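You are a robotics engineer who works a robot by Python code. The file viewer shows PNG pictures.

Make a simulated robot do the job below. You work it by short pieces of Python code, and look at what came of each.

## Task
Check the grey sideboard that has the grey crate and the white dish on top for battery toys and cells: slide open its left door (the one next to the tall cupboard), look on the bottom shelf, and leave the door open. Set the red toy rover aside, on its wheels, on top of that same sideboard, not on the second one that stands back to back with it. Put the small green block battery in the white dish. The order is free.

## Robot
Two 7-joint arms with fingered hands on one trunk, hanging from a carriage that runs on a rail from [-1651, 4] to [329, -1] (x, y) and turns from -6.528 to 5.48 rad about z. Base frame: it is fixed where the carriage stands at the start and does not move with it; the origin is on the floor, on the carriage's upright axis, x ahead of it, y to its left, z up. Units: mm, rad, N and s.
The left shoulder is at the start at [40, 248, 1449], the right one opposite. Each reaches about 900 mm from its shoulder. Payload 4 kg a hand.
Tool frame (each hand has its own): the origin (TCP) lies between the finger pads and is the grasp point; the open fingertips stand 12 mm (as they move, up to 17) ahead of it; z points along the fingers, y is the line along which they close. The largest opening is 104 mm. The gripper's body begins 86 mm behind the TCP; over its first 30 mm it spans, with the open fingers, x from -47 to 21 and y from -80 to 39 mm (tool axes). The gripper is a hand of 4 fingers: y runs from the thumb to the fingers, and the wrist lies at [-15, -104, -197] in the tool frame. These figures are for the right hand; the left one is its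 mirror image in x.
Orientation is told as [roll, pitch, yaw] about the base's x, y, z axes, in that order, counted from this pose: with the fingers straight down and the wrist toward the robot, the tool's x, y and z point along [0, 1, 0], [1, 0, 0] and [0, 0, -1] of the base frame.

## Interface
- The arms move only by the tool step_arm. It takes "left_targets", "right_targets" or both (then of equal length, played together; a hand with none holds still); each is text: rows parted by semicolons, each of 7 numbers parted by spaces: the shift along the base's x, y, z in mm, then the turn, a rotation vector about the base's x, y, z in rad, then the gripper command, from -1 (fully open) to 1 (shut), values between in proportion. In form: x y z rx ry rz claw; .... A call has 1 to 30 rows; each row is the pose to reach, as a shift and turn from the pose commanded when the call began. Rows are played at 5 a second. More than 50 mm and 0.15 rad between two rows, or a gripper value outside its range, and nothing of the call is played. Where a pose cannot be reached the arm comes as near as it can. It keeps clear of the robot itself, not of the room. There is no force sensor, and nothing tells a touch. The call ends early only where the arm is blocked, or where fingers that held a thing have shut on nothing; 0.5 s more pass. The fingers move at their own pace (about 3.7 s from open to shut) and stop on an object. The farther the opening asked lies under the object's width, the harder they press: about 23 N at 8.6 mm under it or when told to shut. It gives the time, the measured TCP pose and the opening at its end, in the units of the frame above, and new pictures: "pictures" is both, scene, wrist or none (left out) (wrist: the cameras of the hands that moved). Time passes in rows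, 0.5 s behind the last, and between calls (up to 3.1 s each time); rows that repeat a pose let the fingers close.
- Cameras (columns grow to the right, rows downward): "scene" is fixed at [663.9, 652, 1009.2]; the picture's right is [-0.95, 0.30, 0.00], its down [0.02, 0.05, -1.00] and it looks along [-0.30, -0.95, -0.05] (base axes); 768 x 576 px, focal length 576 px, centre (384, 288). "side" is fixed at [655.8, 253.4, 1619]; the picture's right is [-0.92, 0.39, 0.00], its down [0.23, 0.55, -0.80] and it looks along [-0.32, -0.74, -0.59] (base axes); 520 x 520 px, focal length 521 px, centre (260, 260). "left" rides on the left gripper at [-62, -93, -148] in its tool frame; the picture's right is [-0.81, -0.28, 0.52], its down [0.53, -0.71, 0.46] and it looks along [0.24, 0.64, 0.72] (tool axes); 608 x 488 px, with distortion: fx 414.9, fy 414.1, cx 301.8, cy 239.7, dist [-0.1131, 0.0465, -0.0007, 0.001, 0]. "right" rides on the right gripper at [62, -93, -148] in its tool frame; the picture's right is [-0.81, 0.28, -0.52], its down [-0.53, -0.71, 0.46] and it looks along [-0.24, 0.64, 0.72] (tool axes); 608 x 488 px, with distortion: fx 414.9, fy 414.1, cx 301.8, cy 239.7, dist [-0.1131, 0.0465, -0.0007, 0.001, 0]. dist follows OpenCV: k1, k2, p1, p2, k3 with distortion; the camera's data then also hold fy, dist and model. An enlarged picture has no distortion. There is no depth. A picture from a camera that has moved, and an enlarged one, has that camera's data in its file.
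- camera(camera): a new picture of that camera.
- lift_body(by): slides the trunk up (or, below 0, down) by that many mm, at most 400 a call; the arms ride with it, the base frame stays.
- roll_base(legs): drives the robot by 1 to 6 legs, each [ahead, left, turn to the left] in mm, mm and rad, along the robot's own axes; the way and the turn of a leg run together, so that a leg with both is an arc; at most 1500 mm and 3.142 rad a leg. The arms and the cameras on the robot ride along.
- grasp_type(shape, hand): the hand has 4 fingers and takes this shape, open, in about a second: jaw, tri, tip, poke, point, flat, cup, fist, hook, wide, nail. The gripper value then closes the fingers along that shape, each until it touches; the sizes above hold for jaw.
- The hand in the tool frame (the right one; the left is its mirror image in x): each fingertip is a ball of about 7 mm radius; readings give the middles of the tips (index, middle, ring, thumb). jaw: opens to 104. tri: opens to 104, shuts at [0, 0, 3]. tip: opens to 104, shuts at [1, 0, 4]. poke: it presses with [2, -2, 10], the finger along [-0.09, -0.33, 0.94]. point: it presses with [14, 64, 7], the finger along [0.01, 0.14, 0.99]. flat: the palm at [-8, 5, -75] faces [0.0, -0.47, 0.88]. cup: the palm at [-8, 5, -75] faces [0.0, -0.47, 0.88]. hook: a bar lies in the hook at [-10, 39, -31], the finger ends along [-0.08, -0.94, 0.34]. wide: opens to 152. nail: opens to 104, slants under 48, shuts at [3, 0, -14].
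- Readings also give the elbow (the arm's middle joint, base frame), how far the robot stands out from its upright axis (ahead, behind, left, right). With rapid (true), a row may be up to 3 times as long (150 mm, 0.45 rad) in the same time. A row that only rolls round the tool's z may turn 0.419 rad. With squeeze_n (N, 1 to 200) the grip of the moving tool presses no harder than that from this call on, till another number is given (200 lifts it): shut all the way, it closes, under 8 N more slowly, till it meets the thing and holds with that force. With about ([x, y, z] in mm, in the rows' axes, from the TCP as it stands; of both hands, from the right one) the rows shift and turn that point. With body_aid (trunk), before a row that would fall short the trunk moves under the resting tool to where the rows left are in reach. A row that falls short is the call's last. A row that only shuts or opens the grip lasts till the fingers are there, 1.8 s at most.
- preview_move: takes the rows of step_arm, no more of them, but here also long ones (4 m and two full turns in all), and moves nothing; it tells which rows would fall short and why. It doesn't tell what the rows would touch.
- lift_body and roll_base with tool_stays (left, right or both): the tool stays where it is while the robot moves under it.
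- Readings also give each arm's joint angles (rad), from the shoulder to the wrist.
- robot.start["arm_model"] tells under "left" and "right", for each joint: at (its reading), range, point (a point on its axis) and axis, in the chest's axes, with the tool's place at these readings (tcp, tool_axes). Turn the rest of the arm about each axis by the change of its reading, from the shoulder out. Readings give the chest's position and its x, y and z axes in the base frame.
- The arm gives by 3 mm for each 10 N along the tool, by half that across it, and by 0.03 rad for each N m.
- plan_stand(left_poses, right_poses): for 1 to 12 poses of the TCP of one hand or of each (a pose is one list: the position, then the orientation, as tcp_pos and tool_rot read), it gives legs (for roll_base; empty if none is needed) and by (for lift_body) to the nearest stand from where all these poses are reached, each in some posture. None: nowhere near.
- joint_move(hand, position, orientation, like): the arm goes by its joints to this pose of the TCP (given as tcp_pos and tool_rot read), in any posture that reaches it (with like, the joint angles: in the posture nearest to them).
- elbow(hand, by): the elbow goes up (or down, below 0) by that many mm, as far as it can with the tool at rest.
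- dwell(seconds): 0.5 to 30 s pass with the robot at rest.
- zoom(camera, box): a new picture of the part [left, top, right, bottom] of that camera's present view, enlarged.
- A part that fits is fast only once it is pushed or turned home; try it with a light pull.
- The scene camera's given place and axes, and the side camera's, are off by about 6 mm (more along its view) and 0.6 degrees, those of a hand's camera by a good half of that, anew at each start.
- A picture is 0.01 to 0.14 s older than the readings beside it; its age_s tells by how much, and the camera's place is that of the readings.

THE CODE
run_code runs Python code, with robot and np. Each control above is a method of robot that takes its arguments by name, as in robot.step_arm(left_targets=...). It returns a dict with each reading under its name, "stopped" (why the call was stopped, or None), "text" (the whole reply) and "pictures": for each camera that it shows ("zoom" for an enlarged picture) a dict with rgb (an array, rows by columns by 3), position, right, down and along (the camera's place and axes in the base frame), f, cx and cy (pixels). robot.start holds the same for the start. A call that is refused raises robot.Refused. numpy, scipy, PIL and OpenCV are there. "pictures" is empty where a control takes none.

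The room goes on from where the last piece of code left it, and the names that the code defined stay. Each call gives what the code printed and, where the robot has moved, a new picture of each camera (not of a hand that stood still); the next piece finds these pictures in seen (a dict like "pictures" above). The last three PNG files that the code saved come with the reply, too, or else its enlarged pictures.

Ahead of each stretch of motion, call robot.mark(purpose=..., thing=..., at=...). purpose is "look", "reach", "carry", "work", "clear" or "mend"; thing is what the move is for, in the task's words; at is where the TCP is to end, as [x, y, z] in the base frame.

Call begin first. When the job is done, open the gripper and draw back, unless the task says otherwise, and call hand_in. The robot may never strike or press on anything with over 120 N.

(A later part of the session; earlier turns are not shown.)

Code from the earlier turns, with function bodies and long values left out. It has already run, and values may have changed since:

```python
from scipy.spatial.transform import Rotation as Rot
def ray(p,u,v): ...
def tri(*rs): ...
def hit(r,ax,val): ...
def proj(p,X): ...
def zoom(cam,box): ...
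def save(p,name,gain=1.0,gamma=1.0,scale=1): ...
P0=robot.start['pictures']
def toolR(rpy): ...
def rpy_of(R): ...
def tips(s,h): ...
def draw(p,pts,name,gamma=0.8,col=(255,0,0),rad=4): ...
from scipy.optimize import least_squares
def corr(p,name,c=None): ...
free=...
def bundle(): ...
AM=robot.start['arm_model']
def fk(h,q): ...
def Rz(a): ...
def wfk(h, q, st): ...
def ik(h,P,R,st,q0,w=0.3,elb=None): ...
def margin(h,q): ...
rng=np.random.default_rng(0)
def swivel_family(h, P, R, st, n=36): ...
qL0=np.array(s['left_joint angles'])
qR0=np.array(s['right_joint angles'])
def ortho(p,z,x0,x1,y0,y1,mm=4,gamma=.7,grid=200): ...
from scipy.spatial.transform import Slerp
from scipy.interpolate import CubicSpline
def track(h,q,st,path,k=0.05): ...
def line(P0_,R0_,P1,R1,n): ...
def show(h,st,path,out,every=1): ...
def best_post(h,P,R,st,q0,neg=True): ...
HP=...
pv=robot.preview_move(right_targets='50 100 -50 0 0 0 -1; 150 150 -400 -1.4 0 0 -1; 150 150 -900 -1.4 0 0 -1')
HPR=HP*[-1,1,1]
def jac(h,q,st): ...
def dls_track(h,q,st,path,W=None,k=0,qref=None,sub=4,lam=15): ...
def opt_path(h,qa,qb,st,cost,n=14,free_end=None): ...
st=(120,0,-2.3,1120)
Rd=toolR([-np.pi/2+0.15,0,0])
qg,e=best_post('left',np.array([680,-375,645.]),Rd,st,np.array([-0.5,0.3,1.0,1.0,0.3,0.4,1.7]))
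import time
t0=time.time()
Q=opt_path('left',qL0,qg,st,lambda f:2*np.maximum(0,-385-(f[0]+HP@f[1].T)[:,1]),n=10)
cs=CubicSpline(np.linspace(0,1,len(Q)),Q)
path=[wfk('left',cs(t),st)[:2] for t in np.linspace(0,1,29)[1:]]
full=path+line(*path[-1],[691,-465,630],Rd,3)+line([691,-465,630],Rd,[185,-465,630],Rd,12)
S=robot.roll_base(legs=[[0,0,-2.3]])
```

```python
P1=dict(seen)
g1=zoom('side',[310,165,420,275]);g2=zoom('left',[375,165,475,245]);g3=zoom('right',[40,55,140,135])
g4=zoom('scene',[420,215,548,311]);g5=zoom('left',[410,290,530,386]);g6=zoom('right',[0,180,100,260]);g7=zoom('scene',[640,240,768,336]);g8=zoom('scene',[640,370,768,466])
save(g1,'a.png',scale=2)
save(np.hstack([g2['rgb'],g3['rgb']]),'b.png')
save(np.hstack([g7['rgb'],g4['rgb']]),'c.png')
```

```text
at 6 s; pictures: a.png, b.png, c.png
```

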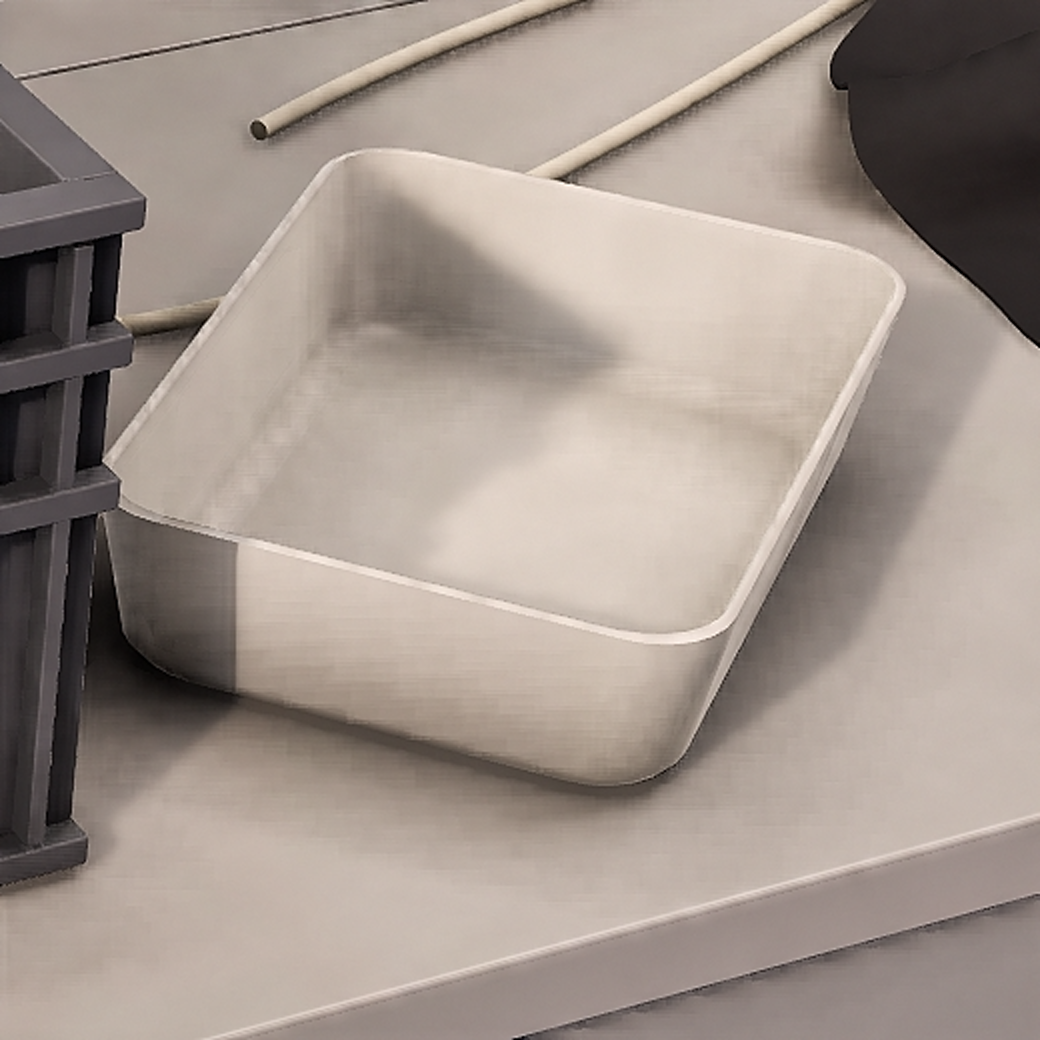

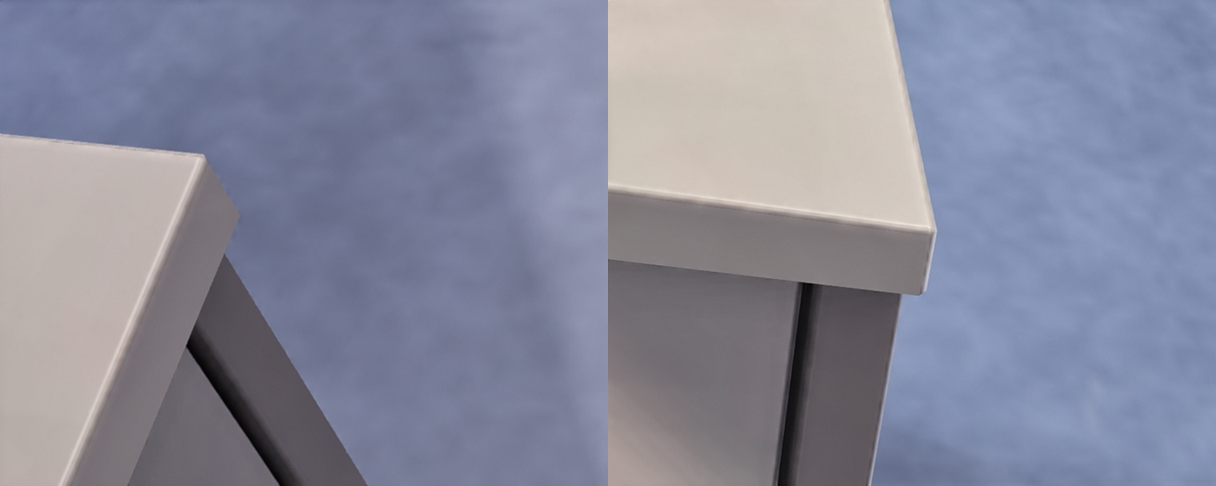

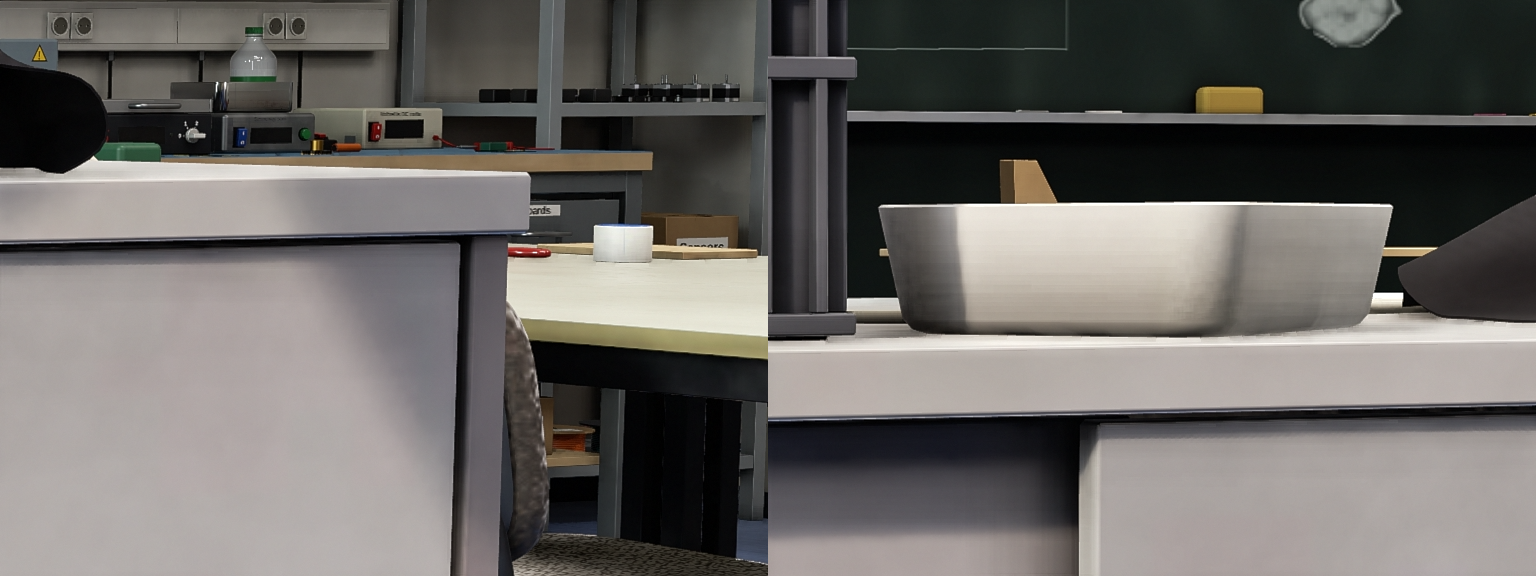

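```python
free['rcorner']=[('left',g2,(203,155)),('right',g3,(327,230)),('scene',g7,(529,174))]
free['rcornerb']=[('left',g2,(239,217)),('right',g3,(316,295)),('scene',g7,(528,231))]
bundle()
SC=corr(P0['scene'],'scene');SD=corr(P0['side'],'side')
print('rim z',hit(ray(corr(g4,'scene'),400,202),1,-500))
G1=corr(g1,'side')
rim=np.array([hit(ray(G1,u/2,v/2),2,1028) for u,v in[(345,140),(920,265),(710,655),(80,500)]]);print(rim,rim.mean(0))
S=robot.lift_body(by=-350);print(S['text'])
```

```text
scene [-3.1773  1.1862 -3.4291 -0.0009 -0.0057  0.0075]
side [-0.9644  1.3238  2.3826  0.0012  0.0058 -0.001 ]
right [-1.7061  0.4682 -4.2749 -0.     -0.0051 -0.0015]
left [ 0.0791 -4.236  -1.4265  0.007   0.0003 -0.0019]
known scene 0.4
known scene 2.3
known scene 1.1
known scene 4.1
known side 0.4
known side 0.6
known side 0.2
known side 1.7
corner [ 767.1 -447.9  974. ] [np.float64(0.2), np.float64(0.3), np.float64(0.1)]
cornerb [ 767.3 -447.   951.4] [np.float64(0.4), np.float64(0.6), np.float64(0.4)]
cflt [ 486.8 -508.5 1143.1] [np.float64(0.7), np.float64(0.6)]
cfrt [ 189.9 -505.1 1142.7] [np.float64(0.4), np.float64(0.4)]
cflb [ 486.3 -509.   977.4] [np.float64(0.3), np.float64(0.2)]
cfrb [ 189.6 -506.7  977.2] [np.float64(0.3), np.float64(0.2)]
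lock [  77.4 -428.3  607.8] [np.float64(0.5), np.float64(0.5)]
htop [ 690.4 -463.5  679.8] [np.float64(1.4), np.float64(1.0), np.float64(1.8)]
hbot [ 691.2 -464.5  565.2] [np.float64(1.1), np.float64(1.2), np.float64(0.9)]
htopbase [ 691.5 -484.9  678.9] [np.float64(0.3), np.float64(0.7), np.float64(0.9)]
rcorner [-565.2 -447.7  970.8] [np.float64(0.2), np.float64(0.3), np.float64(0.2)]
rcornerb [-565.  -447.6  947.5] [np.float64(0.8), np.float64(0.7), np.float64(0.1)]
rim z [  68.  -500.  1023.9]
[[  15.6 -695.8 1028. ]
 [ -80.1 -584.5 1028. ]
 [  66.3 -459.8 1028. ]
 [ 161.3 -569.1 1028. ]] [  40.775 -577.3   1028.   ]
time: 10.5
left_tcp_pos: [-333.8, -316.3, 887.0]
left_tool_rot: [0.0, 0.0, -2.299]
left_gripper_width: 103.6
left_shape: jaw
left_fingertips: [[-5.6, 58.5, 3.3], [11.0, 58.7, 3.7], [27.4, 60.1, -0.2], [0.5, -59.3, 1.9]]
left_joint angles: [0.586, -0.066, -0.798, 2.007, -0.098, -2.012, 0.754]
left_elbow: [-5.1, -315.1, 845.0]
right_tcp_pos: [-555.3, -20.7, 929.4]
right_tool_rot: [-0.001, 0.0, -2.3]
right_gripper_width: 103.5
right_shape: jaw
right_fingertips: [[5.8, 58.4, 3.1], [-11.4, 58.8, 3.9], [-27.9, 58.7, -0.5], [0.4, -59.2, 2.6]]
right_joint angles: [-0.066, 0.733, 0.578, 2.428, 0.937, -1.82, 0.251]
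right_elbow: [-388.5, 282.5, 869.1]
trunk travel left (down, up): [-221.0, 542.0]
robot x, y, heading: [-0.3, 1.9, -2.293]
stands out: [534.0, 94.0, 314.0, 555.0]
chest position: [0.7, 0.4, 1098.7]
chest axes: [[-0.6652, -0.7467, 0.0], [0.7467, -0.6652, 0.0], [0.0, 0.0, 1.0]]
at 11 s; pictures: scene, right, left, side
```

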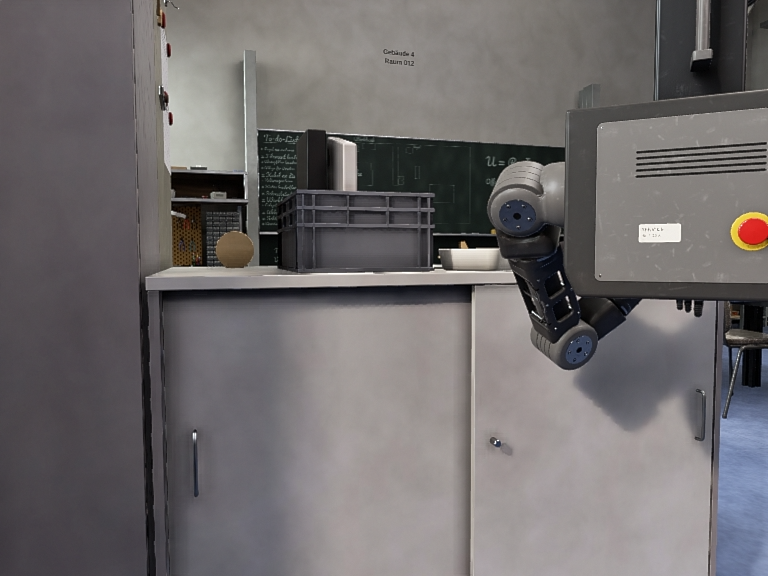

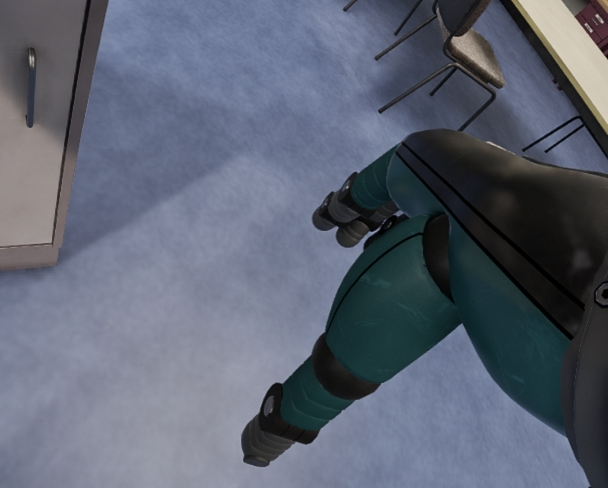

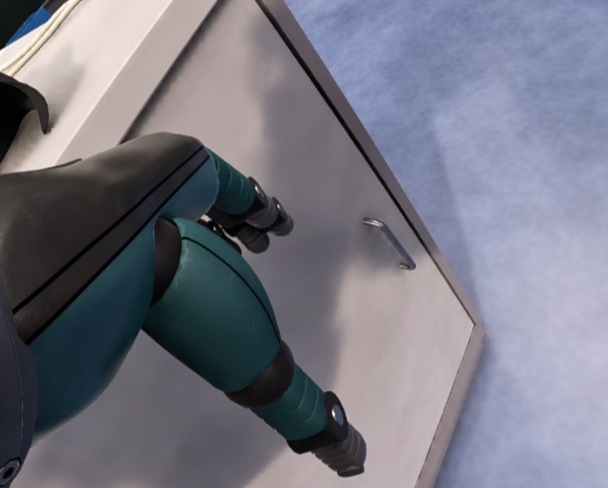

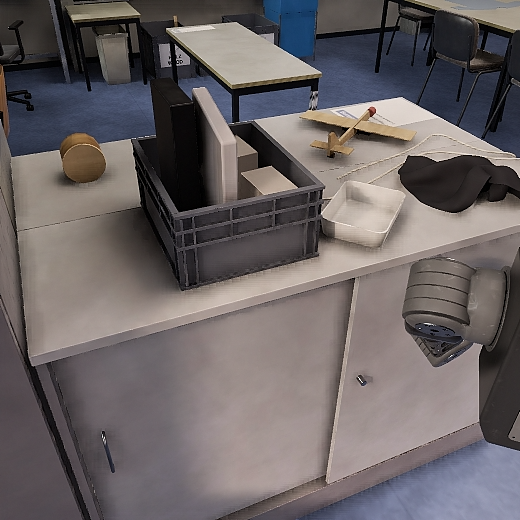

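```python
def stand(S):
    c=S['chest position'];a=S['chest axes'][0];return (c[0],c[1],np.arctan2(a[1],a[0]),c[2])
def pose(S,h='left'): return np.array(S[h+'_tcp_pos'],float),toolR(S[h+'_tool_rot'])
def claw(w): return float(np.clip(1-2*w/104,-1,1))
def rows(path,g,base):
    g=np.broadcast_to(g,len(path));P0_,R0_=base;out=[];pp,pr=base;mx=[0,0]
    for (P,R),c in zip(path,g):
        d=np.array(P)-P0_;rv=Rot.from_matrix(R@R0_.T).as_rotvec()
        mx=[max(mx[0],np.linalg.norm(np.array(P)-pp)),max(mx[1],Rot.from_matrix(R@pr.T).magnitude())];pp,pr=np.array(P),R
        out.append('%.1f %.1f %.1f %.4f %.4f %.4f %.3f'%(*d,*rv,c))
    print('rows',len(out),'max step',np.round(mx,3))
    return '; '.join(out)
def resample(dense,dp=46,dr=0.135,ease=(2,3)):
    d=[0]+[max(np.linalg.norm(b[0]-a[0])/dp,Rot.from_matrix(b[1]@a[1].T).magnitude()/dr) for a,b in zip(dense,dense[1:])]
    c=np.cumsum(d);L=c[-1];n=1
    while True:
        w=np.array([min(1,(i+1)/(ease[0]+1),(n-i)/(ease[1]+1)) for i in range(n)])
        if w.sum()>=L:break
        n+=1
    t=np.minimum(np.cumsum(w)*L/w.sum(),L);keep=np.r_[True,np.diff(c)>1e-9];c=c[keep];dn=[x for x,k in zip(dense,keep) if k]
    sl=Slerp(c,Rot.from_matrix([x[1] for x in dn]));Pd=np.array([x[0] for x in dn])
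    return [(np.array([np.interp(u,c,Pd[:,k]) for k in range(3)]),sl(u).as_matrix()) for u in t]
st=stand(S);q=np.array(S['left_joint angles']);print(st,wfk('left',q,st)[0]-pose(S)[0])
Rd=toolR([-np.pi/2+0.12,0,0])
qg,e=best_post('left',np.array([689,-400,636.]),Rd,st,np.array([-0.5,0.3,1.0,1.0,0.3,0.4,1.7]));print(qg.round(2),e)
Q=opt_path('left',q,qg,st,lambda f:2*np.maximum(0,-385-(f[0]+HP@f[1].T)[:,1]),n=10)
cs=CubicSpline(np.linspace(0,1,len(Q)),Q)
path=resample([wfk('left',cs(t),st)[:2] for t in np.linspace(0,1,200)],dp=48.5,dr=.145,ease=(1,2))
full=path+line(*path[-1],[691,-464,628],Rd,3)+line([691,-464,628],Rd,[185,-464,628],Rd,12)
show('left',st,full,dls_track('left',q,st,full),3)
print(min((p+HP@R.T)[:,1].min() for p,R in path[1:]))
gg=np.linspace(-1,claw(40),len(path)-4).tolist()+[claw(40)]*4
txt=rows(path,gg,pose(S))
if len(path)<=30:print(robot.preview_move(left_targets=txt)['text'])
print(robot.preview_move(left_targets=rows(full[1::2]+[full[-1]],0,pose(S)))['text'])
```

```text
(0.7, 0.4, np.float64(-2.298534839568484), 1098.7) [ 0.82823636  0.52863031 -1.0382984 ]
[-0.72  0.05  1.28  1.01  0.15  0.58  2.08] 0.023385571060482002
2 [-287. -298.  815.] [ 0.31 -0.02 -0.66  2.11 -0.   -1.97  0.91] e 0.1 m 0.04 elb [  59. -269.  798.] wr [-211. -283. 1025.]
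5 [-216. -290.  732.] [-0.04  0.03 -0.47  2.2   0.07 -1.86  1.08] e 0.1 m 0.15 elb [ 146. -202.  773.] wr [-142. -315.  942.]
8 [-124. -291.  652.] [-0.39  0.05 -0.24  2.26  0.11 -1.7   1.25] e 0.0 m 0.26 elb [ 229. -128.  787.] wr [ -52. -328.  860.]
11 [  -7. -303.  579.] [-0.7   0.01  0.01  2.25  0.12 -1.47  1.4 ] e 0.0 m 0.26 elb [286. -59. 831.] wr [  54. -322.  793.]
14 [ 126. -322.  525.] [-0.91 -0.07  0.26  2.17  0.12 -1.19  1.54] e 0.0 m 0.25 elb [305.  -8. 875.] wr [ 164. -303.  744.]
17 [ 267. -339.  495.] [-0.99 -0.16  0.49  2.01  0.13 -0.85  1.67] e 0.0 m 0.16 elb [301.  22. 900.] wr [ 272. -273.  709.]
20 [ 411. -351.  495.] [-0.99 -0.22  0.73  1.79  0.16 -0.45  1.79] e 0.0 m 0.17 elb [291.  30. 902.] wr [ 376. -232.  681.]
23 [ 548. -361.  533.] [-0.9  -0.19  0.97  1.49  0.21 -0.01  1.89] e 0.0 m 0.21 elb [293.  12. 885.] wr [ 471. -194.  660.]
26 [ 659. -385.  605.] [-0.8  -0.03  1.15  1.14  0.29  0.45  1.97] e 0.0 m 0.35 elb [324. -40. 863.] wr [ 557. -190.  646.]
29 [ 690. -421.  633.] [-0.74  0.1   1.2   0.99  0.31  0.57  1.98] e 0.1 m 0.42 elb [342. -80. 854.] wr [ 585. -224.  642.]
32 [ 649. -464.  628.] [-0.64  0.04  1.22  1.12  0.31  0.47  1.86] e 0.0 m 0.44 elb [314. -85. 834.] wr [ 544. -266.  637.]
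35 [ 522. -464.  628.] [-0.5  -0.29  1.25  1.51  0.26  0.36  1.66] e 0.0 m 0.12 elb [209. -44. 814.] wr [ 418. -266.  637.]
38 [ 396. -464.  628.] [-0.67 -0.39  0.82  1.73  1.01  0.56  0.9 ] e 0.0 m 0.01 elb [199.   4. 844.] wr [ 291. -266.  637.]
41 [ 269. -464.  628.] [-0.72 -0.39  0.46  1.81  1.2   0.85  0.61] e 0.2 m 0.01 elb [196.  13. 850.] wr [ 165. -266.  637.]
43 [ 185. -464.  628.] [-0.66 -0.4   0.29  1.78  1.19  1.02  0.5 ] e 0.0 m 0.0 elb [178.   4. 841.] wr [  80. -266.  637.]
-413.80175514229336
rows 29 max step [48.307  0.144]
every row is in reach
left fingertips at the last pose, as now bent (base frame): [[747.0, -403.0, 641.0], [748.0, -402.0, 624.0], [749.0, -396.0, 607.0], [630.0, -401.0, 635.0]]
rows 23 max step [96.576  0.289]
left hand would fall short: row 19 (row 19: the arm would meet the robot's body; short by 83.0 mm and 0.0 rad; another posture of the arm reaches the last pose; with body_aid the robot looks for a place from which the rows are in reach)
left fingertips at the last pose, as now bent (base frame): [[243.0, -467.0, 633.0], [244.0, -466.0, 616.0], [245.0, -460.0, 599.0], [126.0, -465.0, 627.0]]
at 11 s; pictures: scene, side
```

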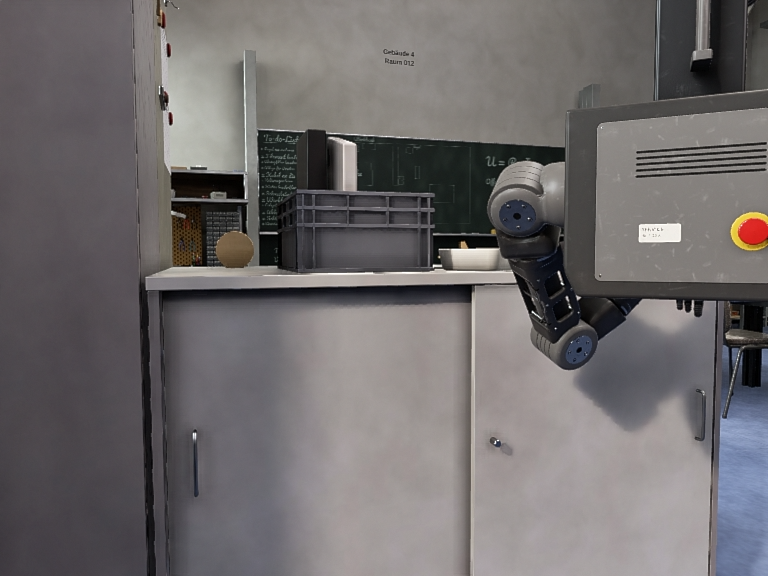

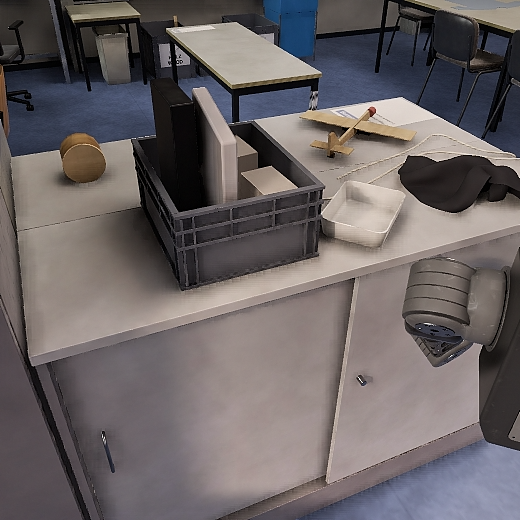

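```python
def pv(path,g=0,S_=None,h='left'):
    import io,contextlib
    with contextlib.redirect_stdout(io.StringIO()):t=rows(path,g,pose(S_ or S,h))
    return robot.preview_move(**{h+'_targets':t})['text'].split('\n')[0]
app=path[2::3]+[path[-1]]
for pit,yaw in[(0.12,0),(0.0,0),(0.26,0),(0.12,-0.12)]:
    R_=toolR([-np.pi/2+pit,0,yaw])
    f=app+[(np.array([691,-464,628.]),R_)]+line([691,-464,628],R_,[185,-464,628],R_,18)
    print(pit,yaw,len(app),[int(p[0]) for p,R in f[len(app):]][:1],pv(f))
print([ (i+1,int(p[0])) for i,(p,R) in enumerate(f)])
```

```text
0.12 0 10 [691] left hand would fall short: row 17 (row 17: the arm would meet the robot's body; short by 5.0 mm and 0.0 rad; another posture of the arm reaches the last pose; with body_aid the robot looks for a place from which the rows are in reach)
0.0 0 10 [691] left hand would fall short: row 19 (row 19: the arm would meet the robot's body; short by 25.0 mm and 0.0 rad; another posture of the arm reaches the last pose; with body_aid the robot looks for a place from which the rows are in reach)
0.26 0 10 [691] left hand would fall short: row 17 (row 17: the arm would meet the robot's body; short by 27.0 mm and 0.0 rad; another posture of the arm reaches the last pose; with body_aid the robot looks for a place from which the rows are in reach)
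0.12 -0.12 10 [691] left hand would fall short: row 19 (row 19: the arm would meet the robot's body; short by 19.0 mm and 0.0 rad; another posture of the arm reaches the last pose; with body_aid the robot looks for a place from which the rows are in reach)
[(1, -287), (2, -216), (3, -123), (4, -6), (5, 126), (6, 266), (7, 410), (8, 548), (9, 659), (10, 689), (11, 691), (12, 662), (13, 634), (14, 606), (15, 578), (16, 550), (17, 522), (18, 494), (19, 466), (20, 438), (21, 409), (22, 381), (23, 353), (24, 325), (25, 297), (26, 269), (27, 241), (28, 213), (29, 185)]
at 11 s; pictures: scene, side
```

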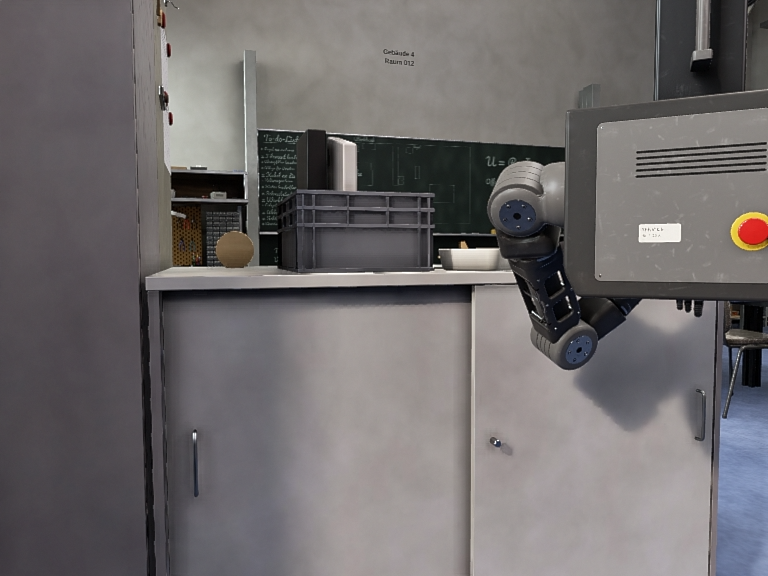

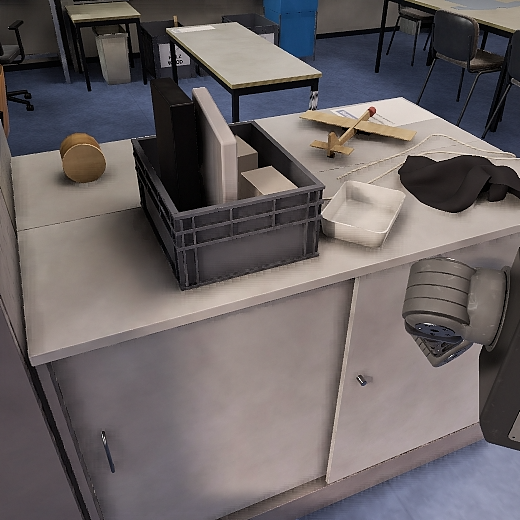

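```python
def swivel(h,q,st,ang):
    P,R,pts,_=wfk(h,q,st);q=q.copy();lo,hi=np.array(AM[h]['range']).T
    n=int(abs(ang)/.03)+1
    for i in range(n):
        p,Rq,J=jac(h,q,st);nv=np.linalg.svd(J)[2][-1]
        pts,ax=wfk(h,q,st)[2:];u=pts[5]-pts[1];u/=np.linalg.norm(u)
        rate=(ax[:3].T@nv[:3])@u
        q=q+nv*(ang/n/rate)
        q=dls_track(h,q,st,[(P,R)])[0][0]
    return q
for pit in(0.12,0.0):
  R_=toolR([-np.pi/2+pit,0,0])
  qa=dls_track('left',q,st,path+[(path[-1][0],R_)])[-1][0]
  pull=line(path[-1][0],R_,[691,-464,615],R_,3)+line([691,-464,615],R_,[185,-464,615],R_,18)
  for ang in(-.9,-.6,-.3,0,.3,.6):
    qs=swivel('left',qa,st,ang);o=dls_track('left',qs,st,pull);QQ=np.array([a for a,e in o])
    print(pit,ang,qs.round(2),'elb',wfk('left',qs,st)[2][3].round(),'min q2',QQ[:,1].min().round(2),'min q1',QQ[:,0].min().round(2),'end',QQ[-1].round(2))
```

```text
0.12 -0.9 [-0.32  0.06  1.96  1.01 -1.    0.73  2.63] elb [ 272. -142.  797.] min q2 -0.4 min q1 -0.3 end [ 0.84 -0.4   2.57  1.5  -1.29  1.17  2.02]
0.12 -0.6 [-0.47  0.03  1.7   1.01 -0.61  0.63  2.47] elb [ 288. -108.  812.] min q2 -0.4 min q1 -0.44 end [ 0.84 -0.4   2.57  1.5  -1.29  1.17  2.02]
0.12 -0.3 [-0.62  0.03  1.45  1.01 -0.16  0.58  2.25] elb [312. -82. 833.] min q2 -0.4 min q1 -0.68 end [-0.63 -0.4   0.3   1.73  1.16  1.02  0.53]
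0.12 0 [-0.77  0.06  1.19  1.01  0.32  0.59  2.  ] elb [339. -66. 859.] min q2 -0.4 min q1 -0.73 end [-0.63 -0.4   0.3   1.73  1.17  1.02  0.53]
0.12 0.3 [-0.9   0.14  0.94  1.01  0.75  0.66  1.79] elb [369. -63. 887.] min q2 -0.4 min q1 -0.86 end [-0.63 -0.4   0.3   1.73  1.17  1.02  0.53]
0.12 0.6 [-1.01  0.24  0.7   1.01  1.11  0.77  1.66] elb [398. -71. 914.] min q2 -0.39 min q1 -0.97 end [-0.63 -0.39  0.3   1.73  1.17  1.02  0.53]
0.0 -0.9 [-0.33  0.12  1.97  0.87 -0.84  0.84  2.52] elb [ 284. -154.  800.] min q2 -0.4 min q1 -0.31 end [ 0.8  -0.4   2.57  1.42 -1.21  1.28  2.02]
0.0 -0.6 [-0.45  0.08  1.71  0.87 -0.47  0.77  2.38] elb [ 298. -125.  812.] min q2 -0.4 min q1 -0.43 end [ 0.8  -0.4   2.57  1.42 -1.21  1.28  2.02]
0.0 -0.3 [-0.58  0.08  1.45  0.87 -0.07  0.73  2.21] elb [ 317. -103.  829.] min q2 -0.39 min q1 -0.63 end [-0.58 -0.39  0.34  1.62  1.04  1.09  0.71]
0.0 0 [-0.71  0.11  1.2   0.87  0.33  0.75  2.04] elb [341. -89. 849.] min q2 -0.4 min q1 -0.67 end [-0.58 -0.4   0.35  1.62  1.03  1.08  0.72]
0.0 0.3 [-0.83  0.18  0.94  0.87  0.72  0.81  1.89] elb [366. -85. 872.] min q2 -0.4 min q1 -0.78 end [-0.58 -0.4   0.34  1.62  1.03  1.08  0.72]
0.0 0.6 [-0.92  0.27  0.69  0.87  1.06  0.9   1.79] elb [391. -91. 894.] min q2 -0.39 min q1 -0.87 end [-0.58 -0.39  0.33  1.62  1.04  1.09  0.71]
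at 11 s; pictures: none, as the robot has not moved
```

```python
for cx in(200,260,325):
 for pit,yaw in((0.12,0),(0,0),(0.0,-0.12)):
  st2=(cx,0,st[2],st[3]);R_=toolR([-np.pi/2+pit,0,yaw])
  qa,e=best_post('left',np.array([689,-400,620.]),R_,st2,np.array([-0.8,0.1,.5,1.5,1.3,0.8,.7]))
  pull=line([689,-400,620],R_,[691,-464,615],R_,3)+line([691,-464,615],R_,[185,-464,615],R_,18)
  for ang in(-.3,0,.3):
    qs=swivel('left',qa,st2,ang);o=dls_track('left',qs,st2,pull);QQ=np.array([a for a,e in o])
    print(cx,pit,yaw,ang,qs.round(2),'elb',wfk('left',qs,st2)[2][3].round(),'min q2',QQ[:,1].min().round(2),'min q1',QQ[:,0].min().round(2),'end',QQ[-1].round(2),round(o[-1][1],1))
```

```text
200 0.12 0 -0.3 [-0.84 -0.29  0.84  1.57  0.92  0.62  1.25] elb [455.  18. 872.] min q2 -0.4 min q1 -0.8 end [-0.31 -0.4  -0.    1.41  1.18  1.42  0.38] 0.0
200 0.12 0 0 [-0.99 -0.12  0.61  1.57  1.25  0.8   1.1 ] elb [513.  12. 900.] min q2 -0.4 min q1 -0.95 end [-0.31 -0.4   0.    1.41  1.17  1.42  0.38] 0.0
200 0.12 0 0.3 [-1.1   0.07  0.4   1.57  1.5   1.    1.05] elb [567. -13. 926.] min q2 -0.36 min q1 -1.06 end [-0.31 -0.36 -0.04  1.41  1.22  1.45  0.37] 0.0
200 0 0 -0.3 [-0.81 -0.24  0.82  1.47  0.86  0.76  1.38] elb [461.   5. 862.] min q2 -0.4 min q1 -0.77 end [-0.26 -0.4   0.04  1.3   1.07  1.47  0.53] 0.0
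200 0 0 0 [-0.94 -0.09  0.58  1.47  1.18  0.93  1.25] elb [516.  -3. 887.] min q2 -0.39 min q1 -0.91 end [-0.27 -0.39  0.03  1.3   1.08  1.47  0.53] 0.0
200 0 0 0.3 [-1.04  0.1   0.37  1.47  1.44  1.12  1.19] elb [566. -28. 911.] min q2 -0.33 min q1 -1.01 end [-0.27 -0.33 -0.04  1.3   1.16  1.52  0.51] 0.0
200 0.0 -0.12 -0.3 [-0.79 -0.24  0.89  1.42  0.59  0.74  1.62] elb [461.   2. 860.] min q2 -0.4 min q1 -0.76 end [-0.34 -0.4   0.04  1.37  1.01  1.34  0.56] 0.0
200 0.0 -0.12 0 [-0.94 -0.1   0.65  1.42  0.95  0.87  1.44] elb [513.  -2. 887.] min q2 -0.4 min q1 -0.9 end [-0.34 -0.4   0.05  1.37  1.    1.34  0.56] 0.0
200 0.0 -0.12 0.3 [-1.04  0.08  0.42  1.42  1.24  1.04  1.33] elb [562. -23. 911.] min q2 -0.4 min q1 -1.01 end [-0.34 -0.4   0.04  1.37  1.01  1.34  0.56] 0.0
260 0.12 0 -0.3 [-0.93 -0.26  0.6   1.68  1.17  0.78  1.01] elb [529.  29. 889.] min q2 -0.4 min q1 -0.89 end [-0.16 -0.4  -0.07  1.23  1.21  1.54  0.37] 0.0
260 0.12 0 0 [-1.05 -0.06  0.39  1.68  1.43  0.99  0.93] elb [591.   9. 911.] min q2 -0.4 min q1 -1.01 end [-0.16 -0.4  -0.07  1.23  1.21  1.55  0.37] 0.0
260 0.12 0 0.3 [-1.11  0.16  0.2   1.68  1.64  1.2   0.92] elb [644. -30. 931.] min q2 -0.29 min q1 -1.08 end [-0.15 -0.29 -0.21  1.23  1.36  1.64  0.34] 0.0
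260 0 0 -0.3 [-0.89 -0.22  0.59  1.58  1.09  0.91  1.16] elb [532.  16. 877.] min q2 -0.4 min q1 -0.85 end [-0.11 -0.4  -0.02  1.11  1.12  1.59  0.52] 0.0
260 0 0 0 [-0.99 -0.03  0.37  1.58  1.35  1.1   1.08] elb [590.  -5. 897.] min q2 -0.39 min q1 -0.96 end [-0.11 -0.39 -0.03  1.11  1.13  1.6   0.52] 0.0
260 0 0 0.3 [-1.05  0.18  0.17  1.58  1.58  1.3   1.05] elb [640. -42. 914.] min q2 -0.28 min q1 -1.02 end [-0.1  -0.28 -0.2   1.11  1.3   1.7   0.48] 0.0
260 0.0 -0.12 -0.3 [-0.89 -0.23  0.65  1.54  0.88  0.85  1.34] elb [533.  17. 879.] min q2 -0.4 min q1 -0.86 end [-0.2  -0.4  -0.02  1.2   1.04  1.46  0.53] 0.0
260 0.0 -0.12 0 [-1.   -0.04  0.42  1.54  1.18  1.02  1.22] elb [590.  -0. 901.] min q2 -0.4 min q1 -0.97 end [-0.2  -0.4  -0.03  1.2   1.05  1.46  0.53] 0.0
260 0.0 -0.12 0.3 [-1.07  0.16  0.22  1.54  1.43  1.21  1.16] elb [639. -35. 920.] min q2 -0.3 min q1 -1.04 end [-0.19 -0.3  -0.16  1.2   1.19  1.54  0.49] 0.0
325 0.12 0 -0.3 [-0.98 -0.2   0.37  1.75  1.33  0.98  0.83] elb [611.  26. 896.] min q2 -0.4 min q1 -0.94 end [ 0.05 -0.4  -0.14  0.97  1.3   1.69  0.4 ] 0.0
325 0.12 0 0 [-1.04  0.03  0.19  1.75  1.55  1.2   0.8 ] elb [672.  -8. 910.] min q2 -0.4 min q1 -1.01 end [ 0.05 -0.4  -0.15  0.97  1.31  1.69  0.4 ] 0.0
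325 0.12 0 0.3 [-1.07  0.27  0.01  1.75  1.75  1.42  0.82] elb [721. -59. 921.] min q2 -0.29 min q1 -1.04 end [ 0.07 -0.29 -0.34  0.97  1.51  1.79  0.38] 0.0
325 0 0 -0.3 [-0.92 -0.18  0.38  1.65  1.23  1.07  0.99] elb [607.  15. 882.] min q2 -0.4 min q1 -0.88 end [ 0.11 -0.4  -0.1   0.81  1.22  1.75  0.56] 0.0
325 0 0 0 [-0.98  0.04  0.18  1.65  1.46  1.27  0.93] elb [665. -17. 894.] min q2 -0.39 min q1 -0.95 end [ 0.11 -0.39 -0.12  0.81  1.24  1.75  0.55] 0.0
325 0 0 0.3 [-1.    0.26 -0.01  1.65  1.67  1.49  0.93] elb [711. -66. 904.] min q2 -0.3 min q1 -0.97 end [ 0.13 -0.3  -0.31  0.81  1.44  1.83  0.53] 0.0
325 0.0 -0.12 -0.3 [-0.95 -0.17  0.4   1.63  1.1   1.    1.11] elb [614.  18. 889.] min q2 -0.4 min q1 -0.91 end [-0.   -0.4  -0.11  0.95  1.13  1.61  0.53] 0.0
325 0.0 -0.12 0 [-1.02  0.04  0.2   1.63  1.35  1.2   1.03] elb [671. -14. 903.] min q2 -0.39 min q1 -0.98 end [ 0.   -0.39 -0.11  0.95  1.14  1.61  0.53] 0.0
325 0.0 -0.12 0.3 [-1.04  0.27  0.01  1.63  1.57  1.4   1.01] elb [717. -61. 915.] min q2 -0.28 min q1 -1.01 end [ 0.03 -0.28 -0.31  0.95  1.35  1.71  0.49] 0.0
at 11 s; pictures: none, as the robot has not moved
```

```python
for pit in(0.12,0.0):
  R_=toolR([-np.pi/2+pit,0,0])
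  qa=dls_track('left',q,st,path+[(np.array([689,-400,612.]),R_)])[-1][0]
  pull=line([689,-400,612],R_,[691,-464,610],R_,3)+line([691,-464,610],R_,[185,-464,610],R_,18)
  for ang in(0,.6,.9,1.2,1.5):
    qs=swivel('left',qa,st,ang);o=dls_track('left',qs,st,pull);QQ=np.array([a for a,e in o])
    print(pit,ang,qs.round(2),'elb',wfk('left',qs,st)[2][3].round(),'min q2',QQ[:,1].min().round(2),'min q1',QQ[:,0].min().round(2),'end',QQ[-1].round(2),min(wfk('left',a,st)[2][3][1] for a in QQ).round())
# probe the real solver with other ways in
R_=toolR([-np.pi/2+0.0,0,0]);G=np.array([691,-464,610.]);pre=np.array([689,-400,612.])
pull=line(G,R_,[185,-464,610],R_,12)
ways={'base':path[2:24:3],
 'early roll':[path[2],path[5],(np.array([-100,-300,620.]),toolR([-.6,.6,-1.7])),(np.array([100,-330,520.]),toolR([-1.0,.6,-1.0])),(np.array([350,-370,520.]),toolR([-1.4,.4,-.5]))],
 'late roll':[path[2],path[5],path[8],path[11],path[14],(np.array([350,-300,440.]),toolR([-.2,.4,-.2])),(np.array([580,-300,480.]),toolR([-.5,-.1,0.]))],
 'over pitch':[path[2],path[5],path[8],path[11],path[14],(np.array([350,-300,440.]),toolR([-.4,.2,-.2])),(np.array([560,-360,560.]),toolR([-1.2,-.3,0.1]))]}
for k,w in ways.items():
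    f=w+[(pre,R_),(G,R_)]+pull;print(k,len(w)+2,pv(f))
```

```text
0.12 0 [-0.72  0.12  1.17  0.87  0.31  0.67  2.  ] elb [343. -88. 851.] min q2 -0.39 min q1 -0.69 end [-0.62 -0.39  0.3   1.71  1.17  1.03  0.54] -130.0
0.12 0.6 [-0.93  0.27  0.67  0.87  1.06  0.82  1.72] elb [393. -92. 896.] min q2 -0.4 min q1 -0.9 end [-0.62 -0.4   0.31  1.71  1.16  1.02  0.55] -131.0
0.12 0.9 [-1.    0.39  0.42  0.87  1.37  0.93  1.67] elb [ 415. -109.  916.] min q2 -0.21 min q1 -0.98 end [-0.66 -0.21  0.14  1.7   1.35  1.19  0.49] -146.0
0.12 1.2 [-1.05  0.51  0.17  0.87  1.65  1.05  1.66] elb [ 433. -133.  932.] min q2 0.1 min q1 -1.08 end [-0.67  0.1  -0.11  1.7   1.64  1.48  0.46] -167.0
0.12 1.5 [-1.05  0.64 -0.1   0.87  1.92  1.17  1.69] elb [ 444. -164.  942.] min q2 0.36 min q1 -1.11 end [-0.61  0.36 -0.34  1.7   1.87  1.72  0.51] -194.0
0.0 0 [-0.66  0.19  1.18  0.69  0.32  0.84  2.05] elb [ 347. -117.  844.] min q2 -0.4 min q1 -0.63 end [-0.56 -0.4   0.35  1.6   1.02  1.08  0.73] -162.0
0.0 0.6 [-0.83  0.31  0.65  0.69  1.01  0.96  1.86] elb [ 385. -119.  876.] min q2 -0.39 min q1 -0.8 end [-0.57 -0.39  0.35  1.6   1.03  1.09  0.73] -163.0
0.0 0.9 [-0.88  0.4   0.39  0.69  1.32  1.05  1.81] elb [ 402. -131.  890.] min q2 -0.2 min q1 -0.91 end [-0.62 -0.2   0.15  1.6   1.26  1.26  0.64] -172.0
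0.0 1.2 [-0.91  0.51  0.12  0.69  1.61  1.15  1.8 ] elb [ 415. -148.  902.] min q2 0.09 min q1 -0.99 end [-0.62  0.09 -0.11  1.6   1.55  1.52  0.6 ] -186.0
0.0 1.5 [-0.91  0.61 -0.16  0.69  1.89  1.24  1.82] elb [ 424. -171.  910.] min q2 0.35 min q1 -1.01 end [-0.56  0.35 -0.36  1.6   1.8   1.76  0.62] -204.0
base 10 left hand would fall short: row 16 (row 16: the arm would meet the robot's body; short by 9.0 mm and 0.0 rad; another posture of the arm reaches the last pose; with body_aid the robot looks for a place from which the rows are in reach)
early roll 7 every row is in reach
late roll 9 left hand would fall short: row 8, 9, 10, 11, 12, 13, 14, 15, 16, 17, 18, 19, 20, 21 (row 8: the arm would meet the robot's body; short by 162.0 mm and 1.1 rad; another posture of the arm reaches the last pose; with body_aid the robot looks for a place from which the rows are in reach)
over pitch 9 left hand would fall short: row 7, 8, 9, 10, 11, 12, 13, 14, 15, 16, 17, 18, 19, 20, 21 (row 7: the arm would meet the robot's body; short by 170.0 mm and 0.803 rad; another posture of the arm reaches the last pose; with body_aid the robot looks for a place from which the rows are in reach)
at 11 s; pictures: scene, side
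```

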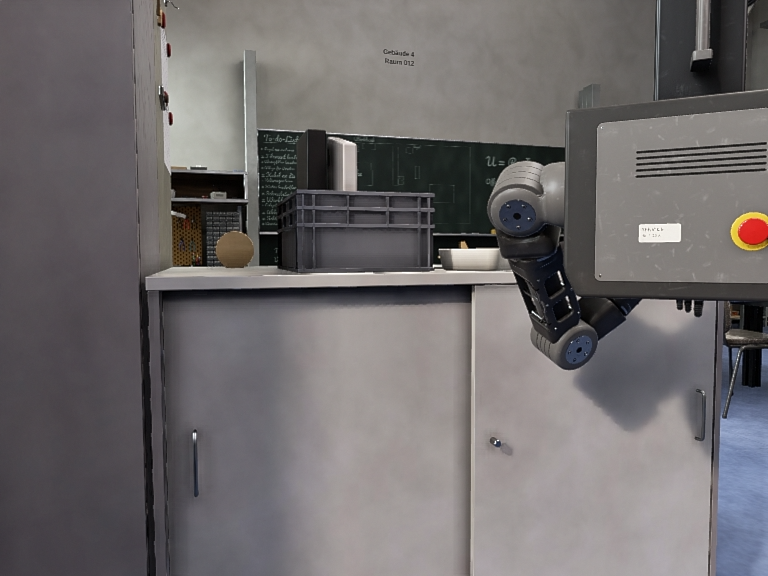

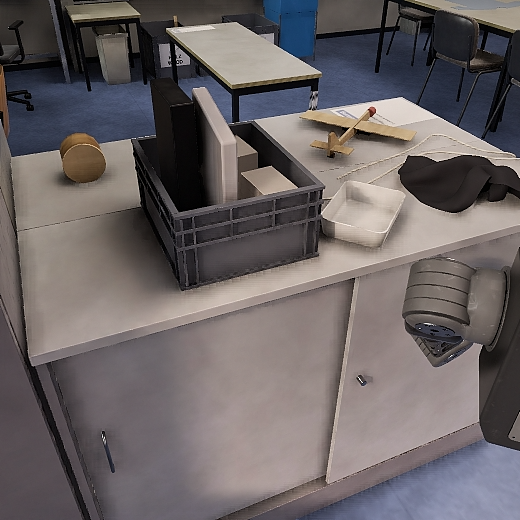

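```python
from scipy.spatial.transform import RotationSpline
def spline(ways,n=200):
    P=np.array([w[0] for w in ways],float);Rs=Rot.from_matrix([w[1] for w in ways])
    d=np.r_[0,np.cumsum([np.hypot(np.linalg.norm(P[i+1]-P[i]),200*(Rs[i+1]*Rs[i].inv()).magnitude()) for i in range(len(P)-1)])]
    c=CubicSpline(d,P,bc_type='natural');rs=RotationSpline(d,Rs)
    return [(c(t),rs(t).as_matrix()) for t in np.linspace(0,d[-1],n)]
R_=toolR([-np.pi/2+0.06,0,0]);G=np.array([691,-464,618.]);pre=np.array([689,-400,620.])
pull=line(pre,R_,G,R_,2)+line(G,R_,[185,-464,618],R_,12)
w=[pose(S),path[5],(np.array([-100,-290,620.]),toolR([-.6,.6,-1.7])),(np.array([100,-310,530.]),toolR([-1.0,.6,-1.0])),(np.array([350,-355,530.]),toolR([-1.4,.4,-.5])),(pre,R_)]
p2=resample(spline(w),dp=48.5,dr=.145,ease=(1,2));print(len(p2))
show('left',st,p2+pull,dls_track('left',q,st,p2+pull),2)
print([int((p+HP@R.T)[:,1].min()) for p,R in p2])
print(pv(p2[1::2]+pull))
```

```text
31
1 [-307. -308.  848.] [ 0.37 -0.14 -0.68  2.06 -0.21 -2.01  0.74] e 0.1 m 0.0 elb [  20. -254.  810.] wr [-234. -264. 1055.]
3 [-269. -297.  796.] [ 0.17 -0.14 -0.57  2.12 -0.16 -1.99  0.85] e 0.1 m 0.02 elb [  61. -213.  788.] wr [-202. -290. 1010.]
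5 [-218. -290.  734.] [-0.09 -0.11 -0.41  2.2  -0.06 -1.87  0.93] e 0.0 m 0.14 elb [ 125. -161.  776.] wr [-145. -315.  944.]
7 [-153. -288.  666.] [-0.43 -0.05 -0.22  2.28  0.09 -1.55  0.95] e 0.0 m 0.24 elb [212. -99. 792.] wr [ -53. -319.  864.]
9 [ -84. -291.  608.] [-0.74 -0.05 -0.03  2.26  0.29 -1.13  0.93] e 0.0 m 0.26 elb [277. -38. 838.] wr [  45. -300.  790.]
11 [ -26. -295.  572.] [-0.92 -0.09  0.09  2.18  0.48 -0.78  0.91] e 0.2 m 0.23 elb [300.   1. 879.] wr [ 119. -269.  740.]
13 [  28. -300.  548.] [-1.03 -0.1   0.15  2.08  0.71 -0.47  0.89] e 0.1 m 0.12 elb [313.  20. 907.] wr [ 174. -233.  704.]
15 [  85. -308.  533.] [-1.12  0.    0.12  1.96  0.99 -0.11  0.9 ] e 0.0 m 0.03 elb [348.  10. 929.] wr [ 219. -196.  674.]
17 [ 152. -319.  523.] [-1.15  0.22 -0.01  1.8   1.11  0.36  1.14] e 0.5 m 0.0 elb [397. -35. 942.] wr [ 260. -165.  643.]
19 [ 234. -334.  520.] [-1.14  0.25 -0.03  1.63  1.08  0.67  1.4 ] e 0.0 m 0.02 elb [401. -45. 938.] wr [ 305. -143.  613.]
21 [ 327. -351.  527.] [-1.1   0.24  0.04  1.45  1.1   0.87  1.56] e 0.0 m 0.05 elb [395. -46. 929.] wr [ 354. -138.  591.]
23 [ 419. -366.  542.] [-1.09  0.23  0.14  1.33  1.15  0.96  1.64] e 0.1 m 0.07 elb [394. -50. 925.] wr [ 406. -147.  586.]
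25 [ 510. -378.  565.] [-1.08  0.25  0.26  1.22  1.23  0.98  1.66] e 0.1 m 0.07 elb [399. -58. 925.] wr [ 463. -162.  594.]
27 [ 600. -390.  591.] [-1.06  0.29  0.36  1.08  1.29  0.97  1.67] e 0.1 m 0.1 elb [406. -75. 922.] wr [ 522. -180.  606.]
29 [ 674. -398.  615.] [-1.    0.36  0.43  0.89  1.34  0.97  1.7 ] e 0.1 m 0.15 elb [ 411. -102.  913.] wr [ 574. -198.  616.]
31 [ 690. -432.  619.] [-0.94  0.42  0.45  0.82  1.35  0.94  1.69] e 0.0 m 0.21 elb [ 412. -127.  904.] wr [ 585. -234.  616.]
33 [ 649. -464.  618.] [-0.94  0.37  0.5   1.    1.41  0.89  1.49] e 0.0 m 0.21 elb [ 407. -114.  902.] wr [ 544. -266.  615.]
35 [ 564. -464.  618.] [-0.97  0.22  0.52  1.31  1.47  0.9   1.22] e 0.0 m 0.19 elb [385. -70. 899.] wr [ 460. -266.  615.]
37 [ 480. -464.  618.] [-0.94  0.09  0.48  1.51  1.48  0.94  1.  ] e 0.0 m 0.21 elb [355. -42. 887.] wr [ 376. -266.  615.]
39 [ 396. -464.  618.] [-0.89 -0.01  0.4   1.64  1.46  1.    0.84] e 0.2 m 0.27 elb [321. -26. 872.] wr [ 291. -266.  615.]
41 [ 312. -464.  618.] [-0.81 -0.1   0.31  1.71  1.4   1.08  0.7 ] e 0.2 m 0.3 elb [284. -19. 854.] wr [ 207. -266.  615.]
43 [ 227. -464.  618.] [-0.71 -0.19  0.21  1.71  1.33  1.16  0.59] e 0.2 m 0.21 elb [243. -20. 837.] wr [ 123. -266.  615.]
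44 [ 185. -464.  618.] [-0.65 -0.23  0.16  1.69  1.29  1.2   0.55] e 0.0 m 0.18 elb [221. -23. 829.] wr [  80. -266.  615.]
[-402, -400, -397, -392, -386, -383, -380, -379, -380, -378, -379, -379, -379, -377, -374, -378, -382, -386, -390, -395, -399, -403, -406, -408, -409, -411, -412, -412, -412, -412, -412]
every row is in reach
at 11 s; pictures: scene, side
```

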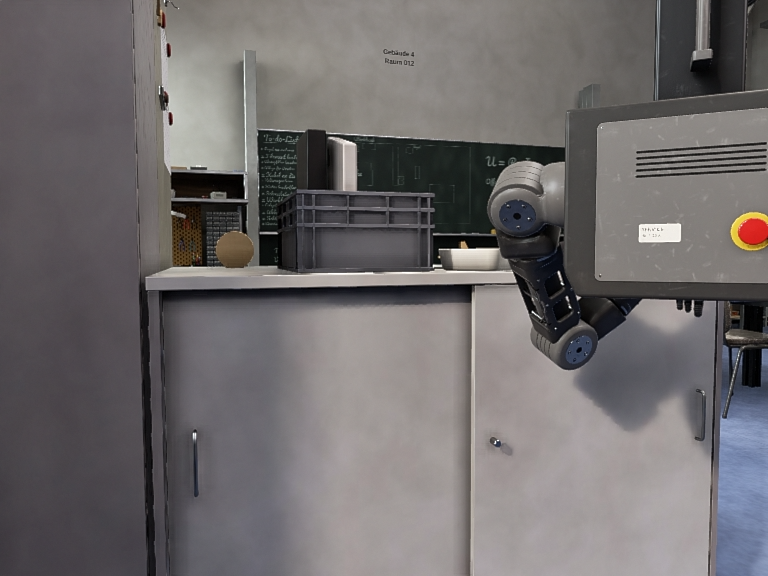

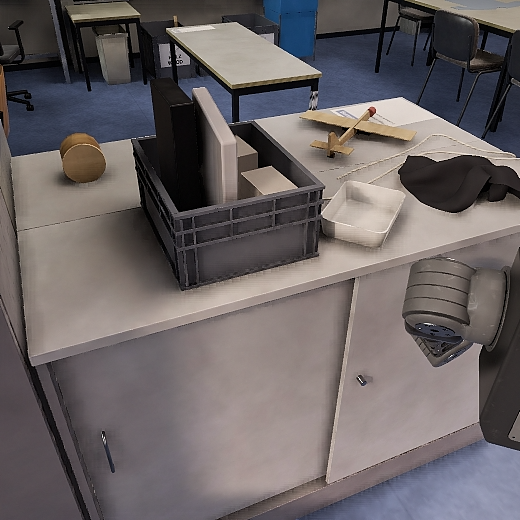

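```python
p2=resample(spline(w),dp=49.3,dr=.148,ease=(1,1));print(len(p2))
gg=np.linspace(-1,claw(40),len(p2)-4).tolist()+[claw(40)]*4
txt=rows(p2,gg,pose(S))
t=robot.preview_move(left_targets=txt)['text'];print(t)
if t.startswith('every'):
    robot.mark(purpose='reach',thing='handle of the left door',at=[691,-464,618])
    S=robot.step_arm(left_targets=txt);print(S['text'])
```

```text
30
rows 30 max step [47.939  0.144]
every row is in reach
left fingertips at the last pose, as now bent (base frame): [[747.0, -403.0, 625.0], [748.0, -403.0, 608.0], [749.0, -398.0, 591.0], [630.0, -401.0, 619.0]]
time: 17.7
left_tcp_pos: [688.9, -399.2, 619.5]
left_tool_rot: [-1.505, -0.001, -0.002]
left_gripper_width: 39.8
left_shape: jaw
left_fingertips: [[-6.2, 27.0, 4.2], [10.6, 27.1, 3.7], [27.6, 27.8, -0.3], [0.1, -28.1, 2.8]]
left_joint angles: [-0.864, 0.23, 0.808, 0.829, 0.866, 0.822, 1.819]
left_elbow: [379.1, -87.4, 881.5]
right_tcp_pos: [-555.7, -21.1, 930.2]
right_tool_rot: [-0.001, 0.0, -2.3]
right_gripper_width: 103.5
right_shape: jaw
right_fingertips: [[5.8, 58.4, 3.1], [-11.4, 58.8, 3.9], [-27.9, 58.7, -0.5], [0.4, -59.2, 2.6]]
right_joint angles: [-0.07, 0.731, 0.578, 2.428, 0.935, -1.817, 0.248]
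right_elbow: [-387.3, 279.1, 868.9]
left joints allow a turn about the tool's z of: [0.349, -0.698]
trunk travel left (down, up): [-221.0, 542.0]
robot x, y, heading: [-0.3, 1.9, -2.293]
stands out: [461.0, 292.0, 817.0, 554.0]
chest position: [-0.8, 0.7, 1099.4]
chest axes: [[-0.6652, -0.7467, 0.0], [0.7467, -0.6652, 0.0], [0.0, 0.0, 1.0]]
at 18 s; pictures: scene, left, side
```

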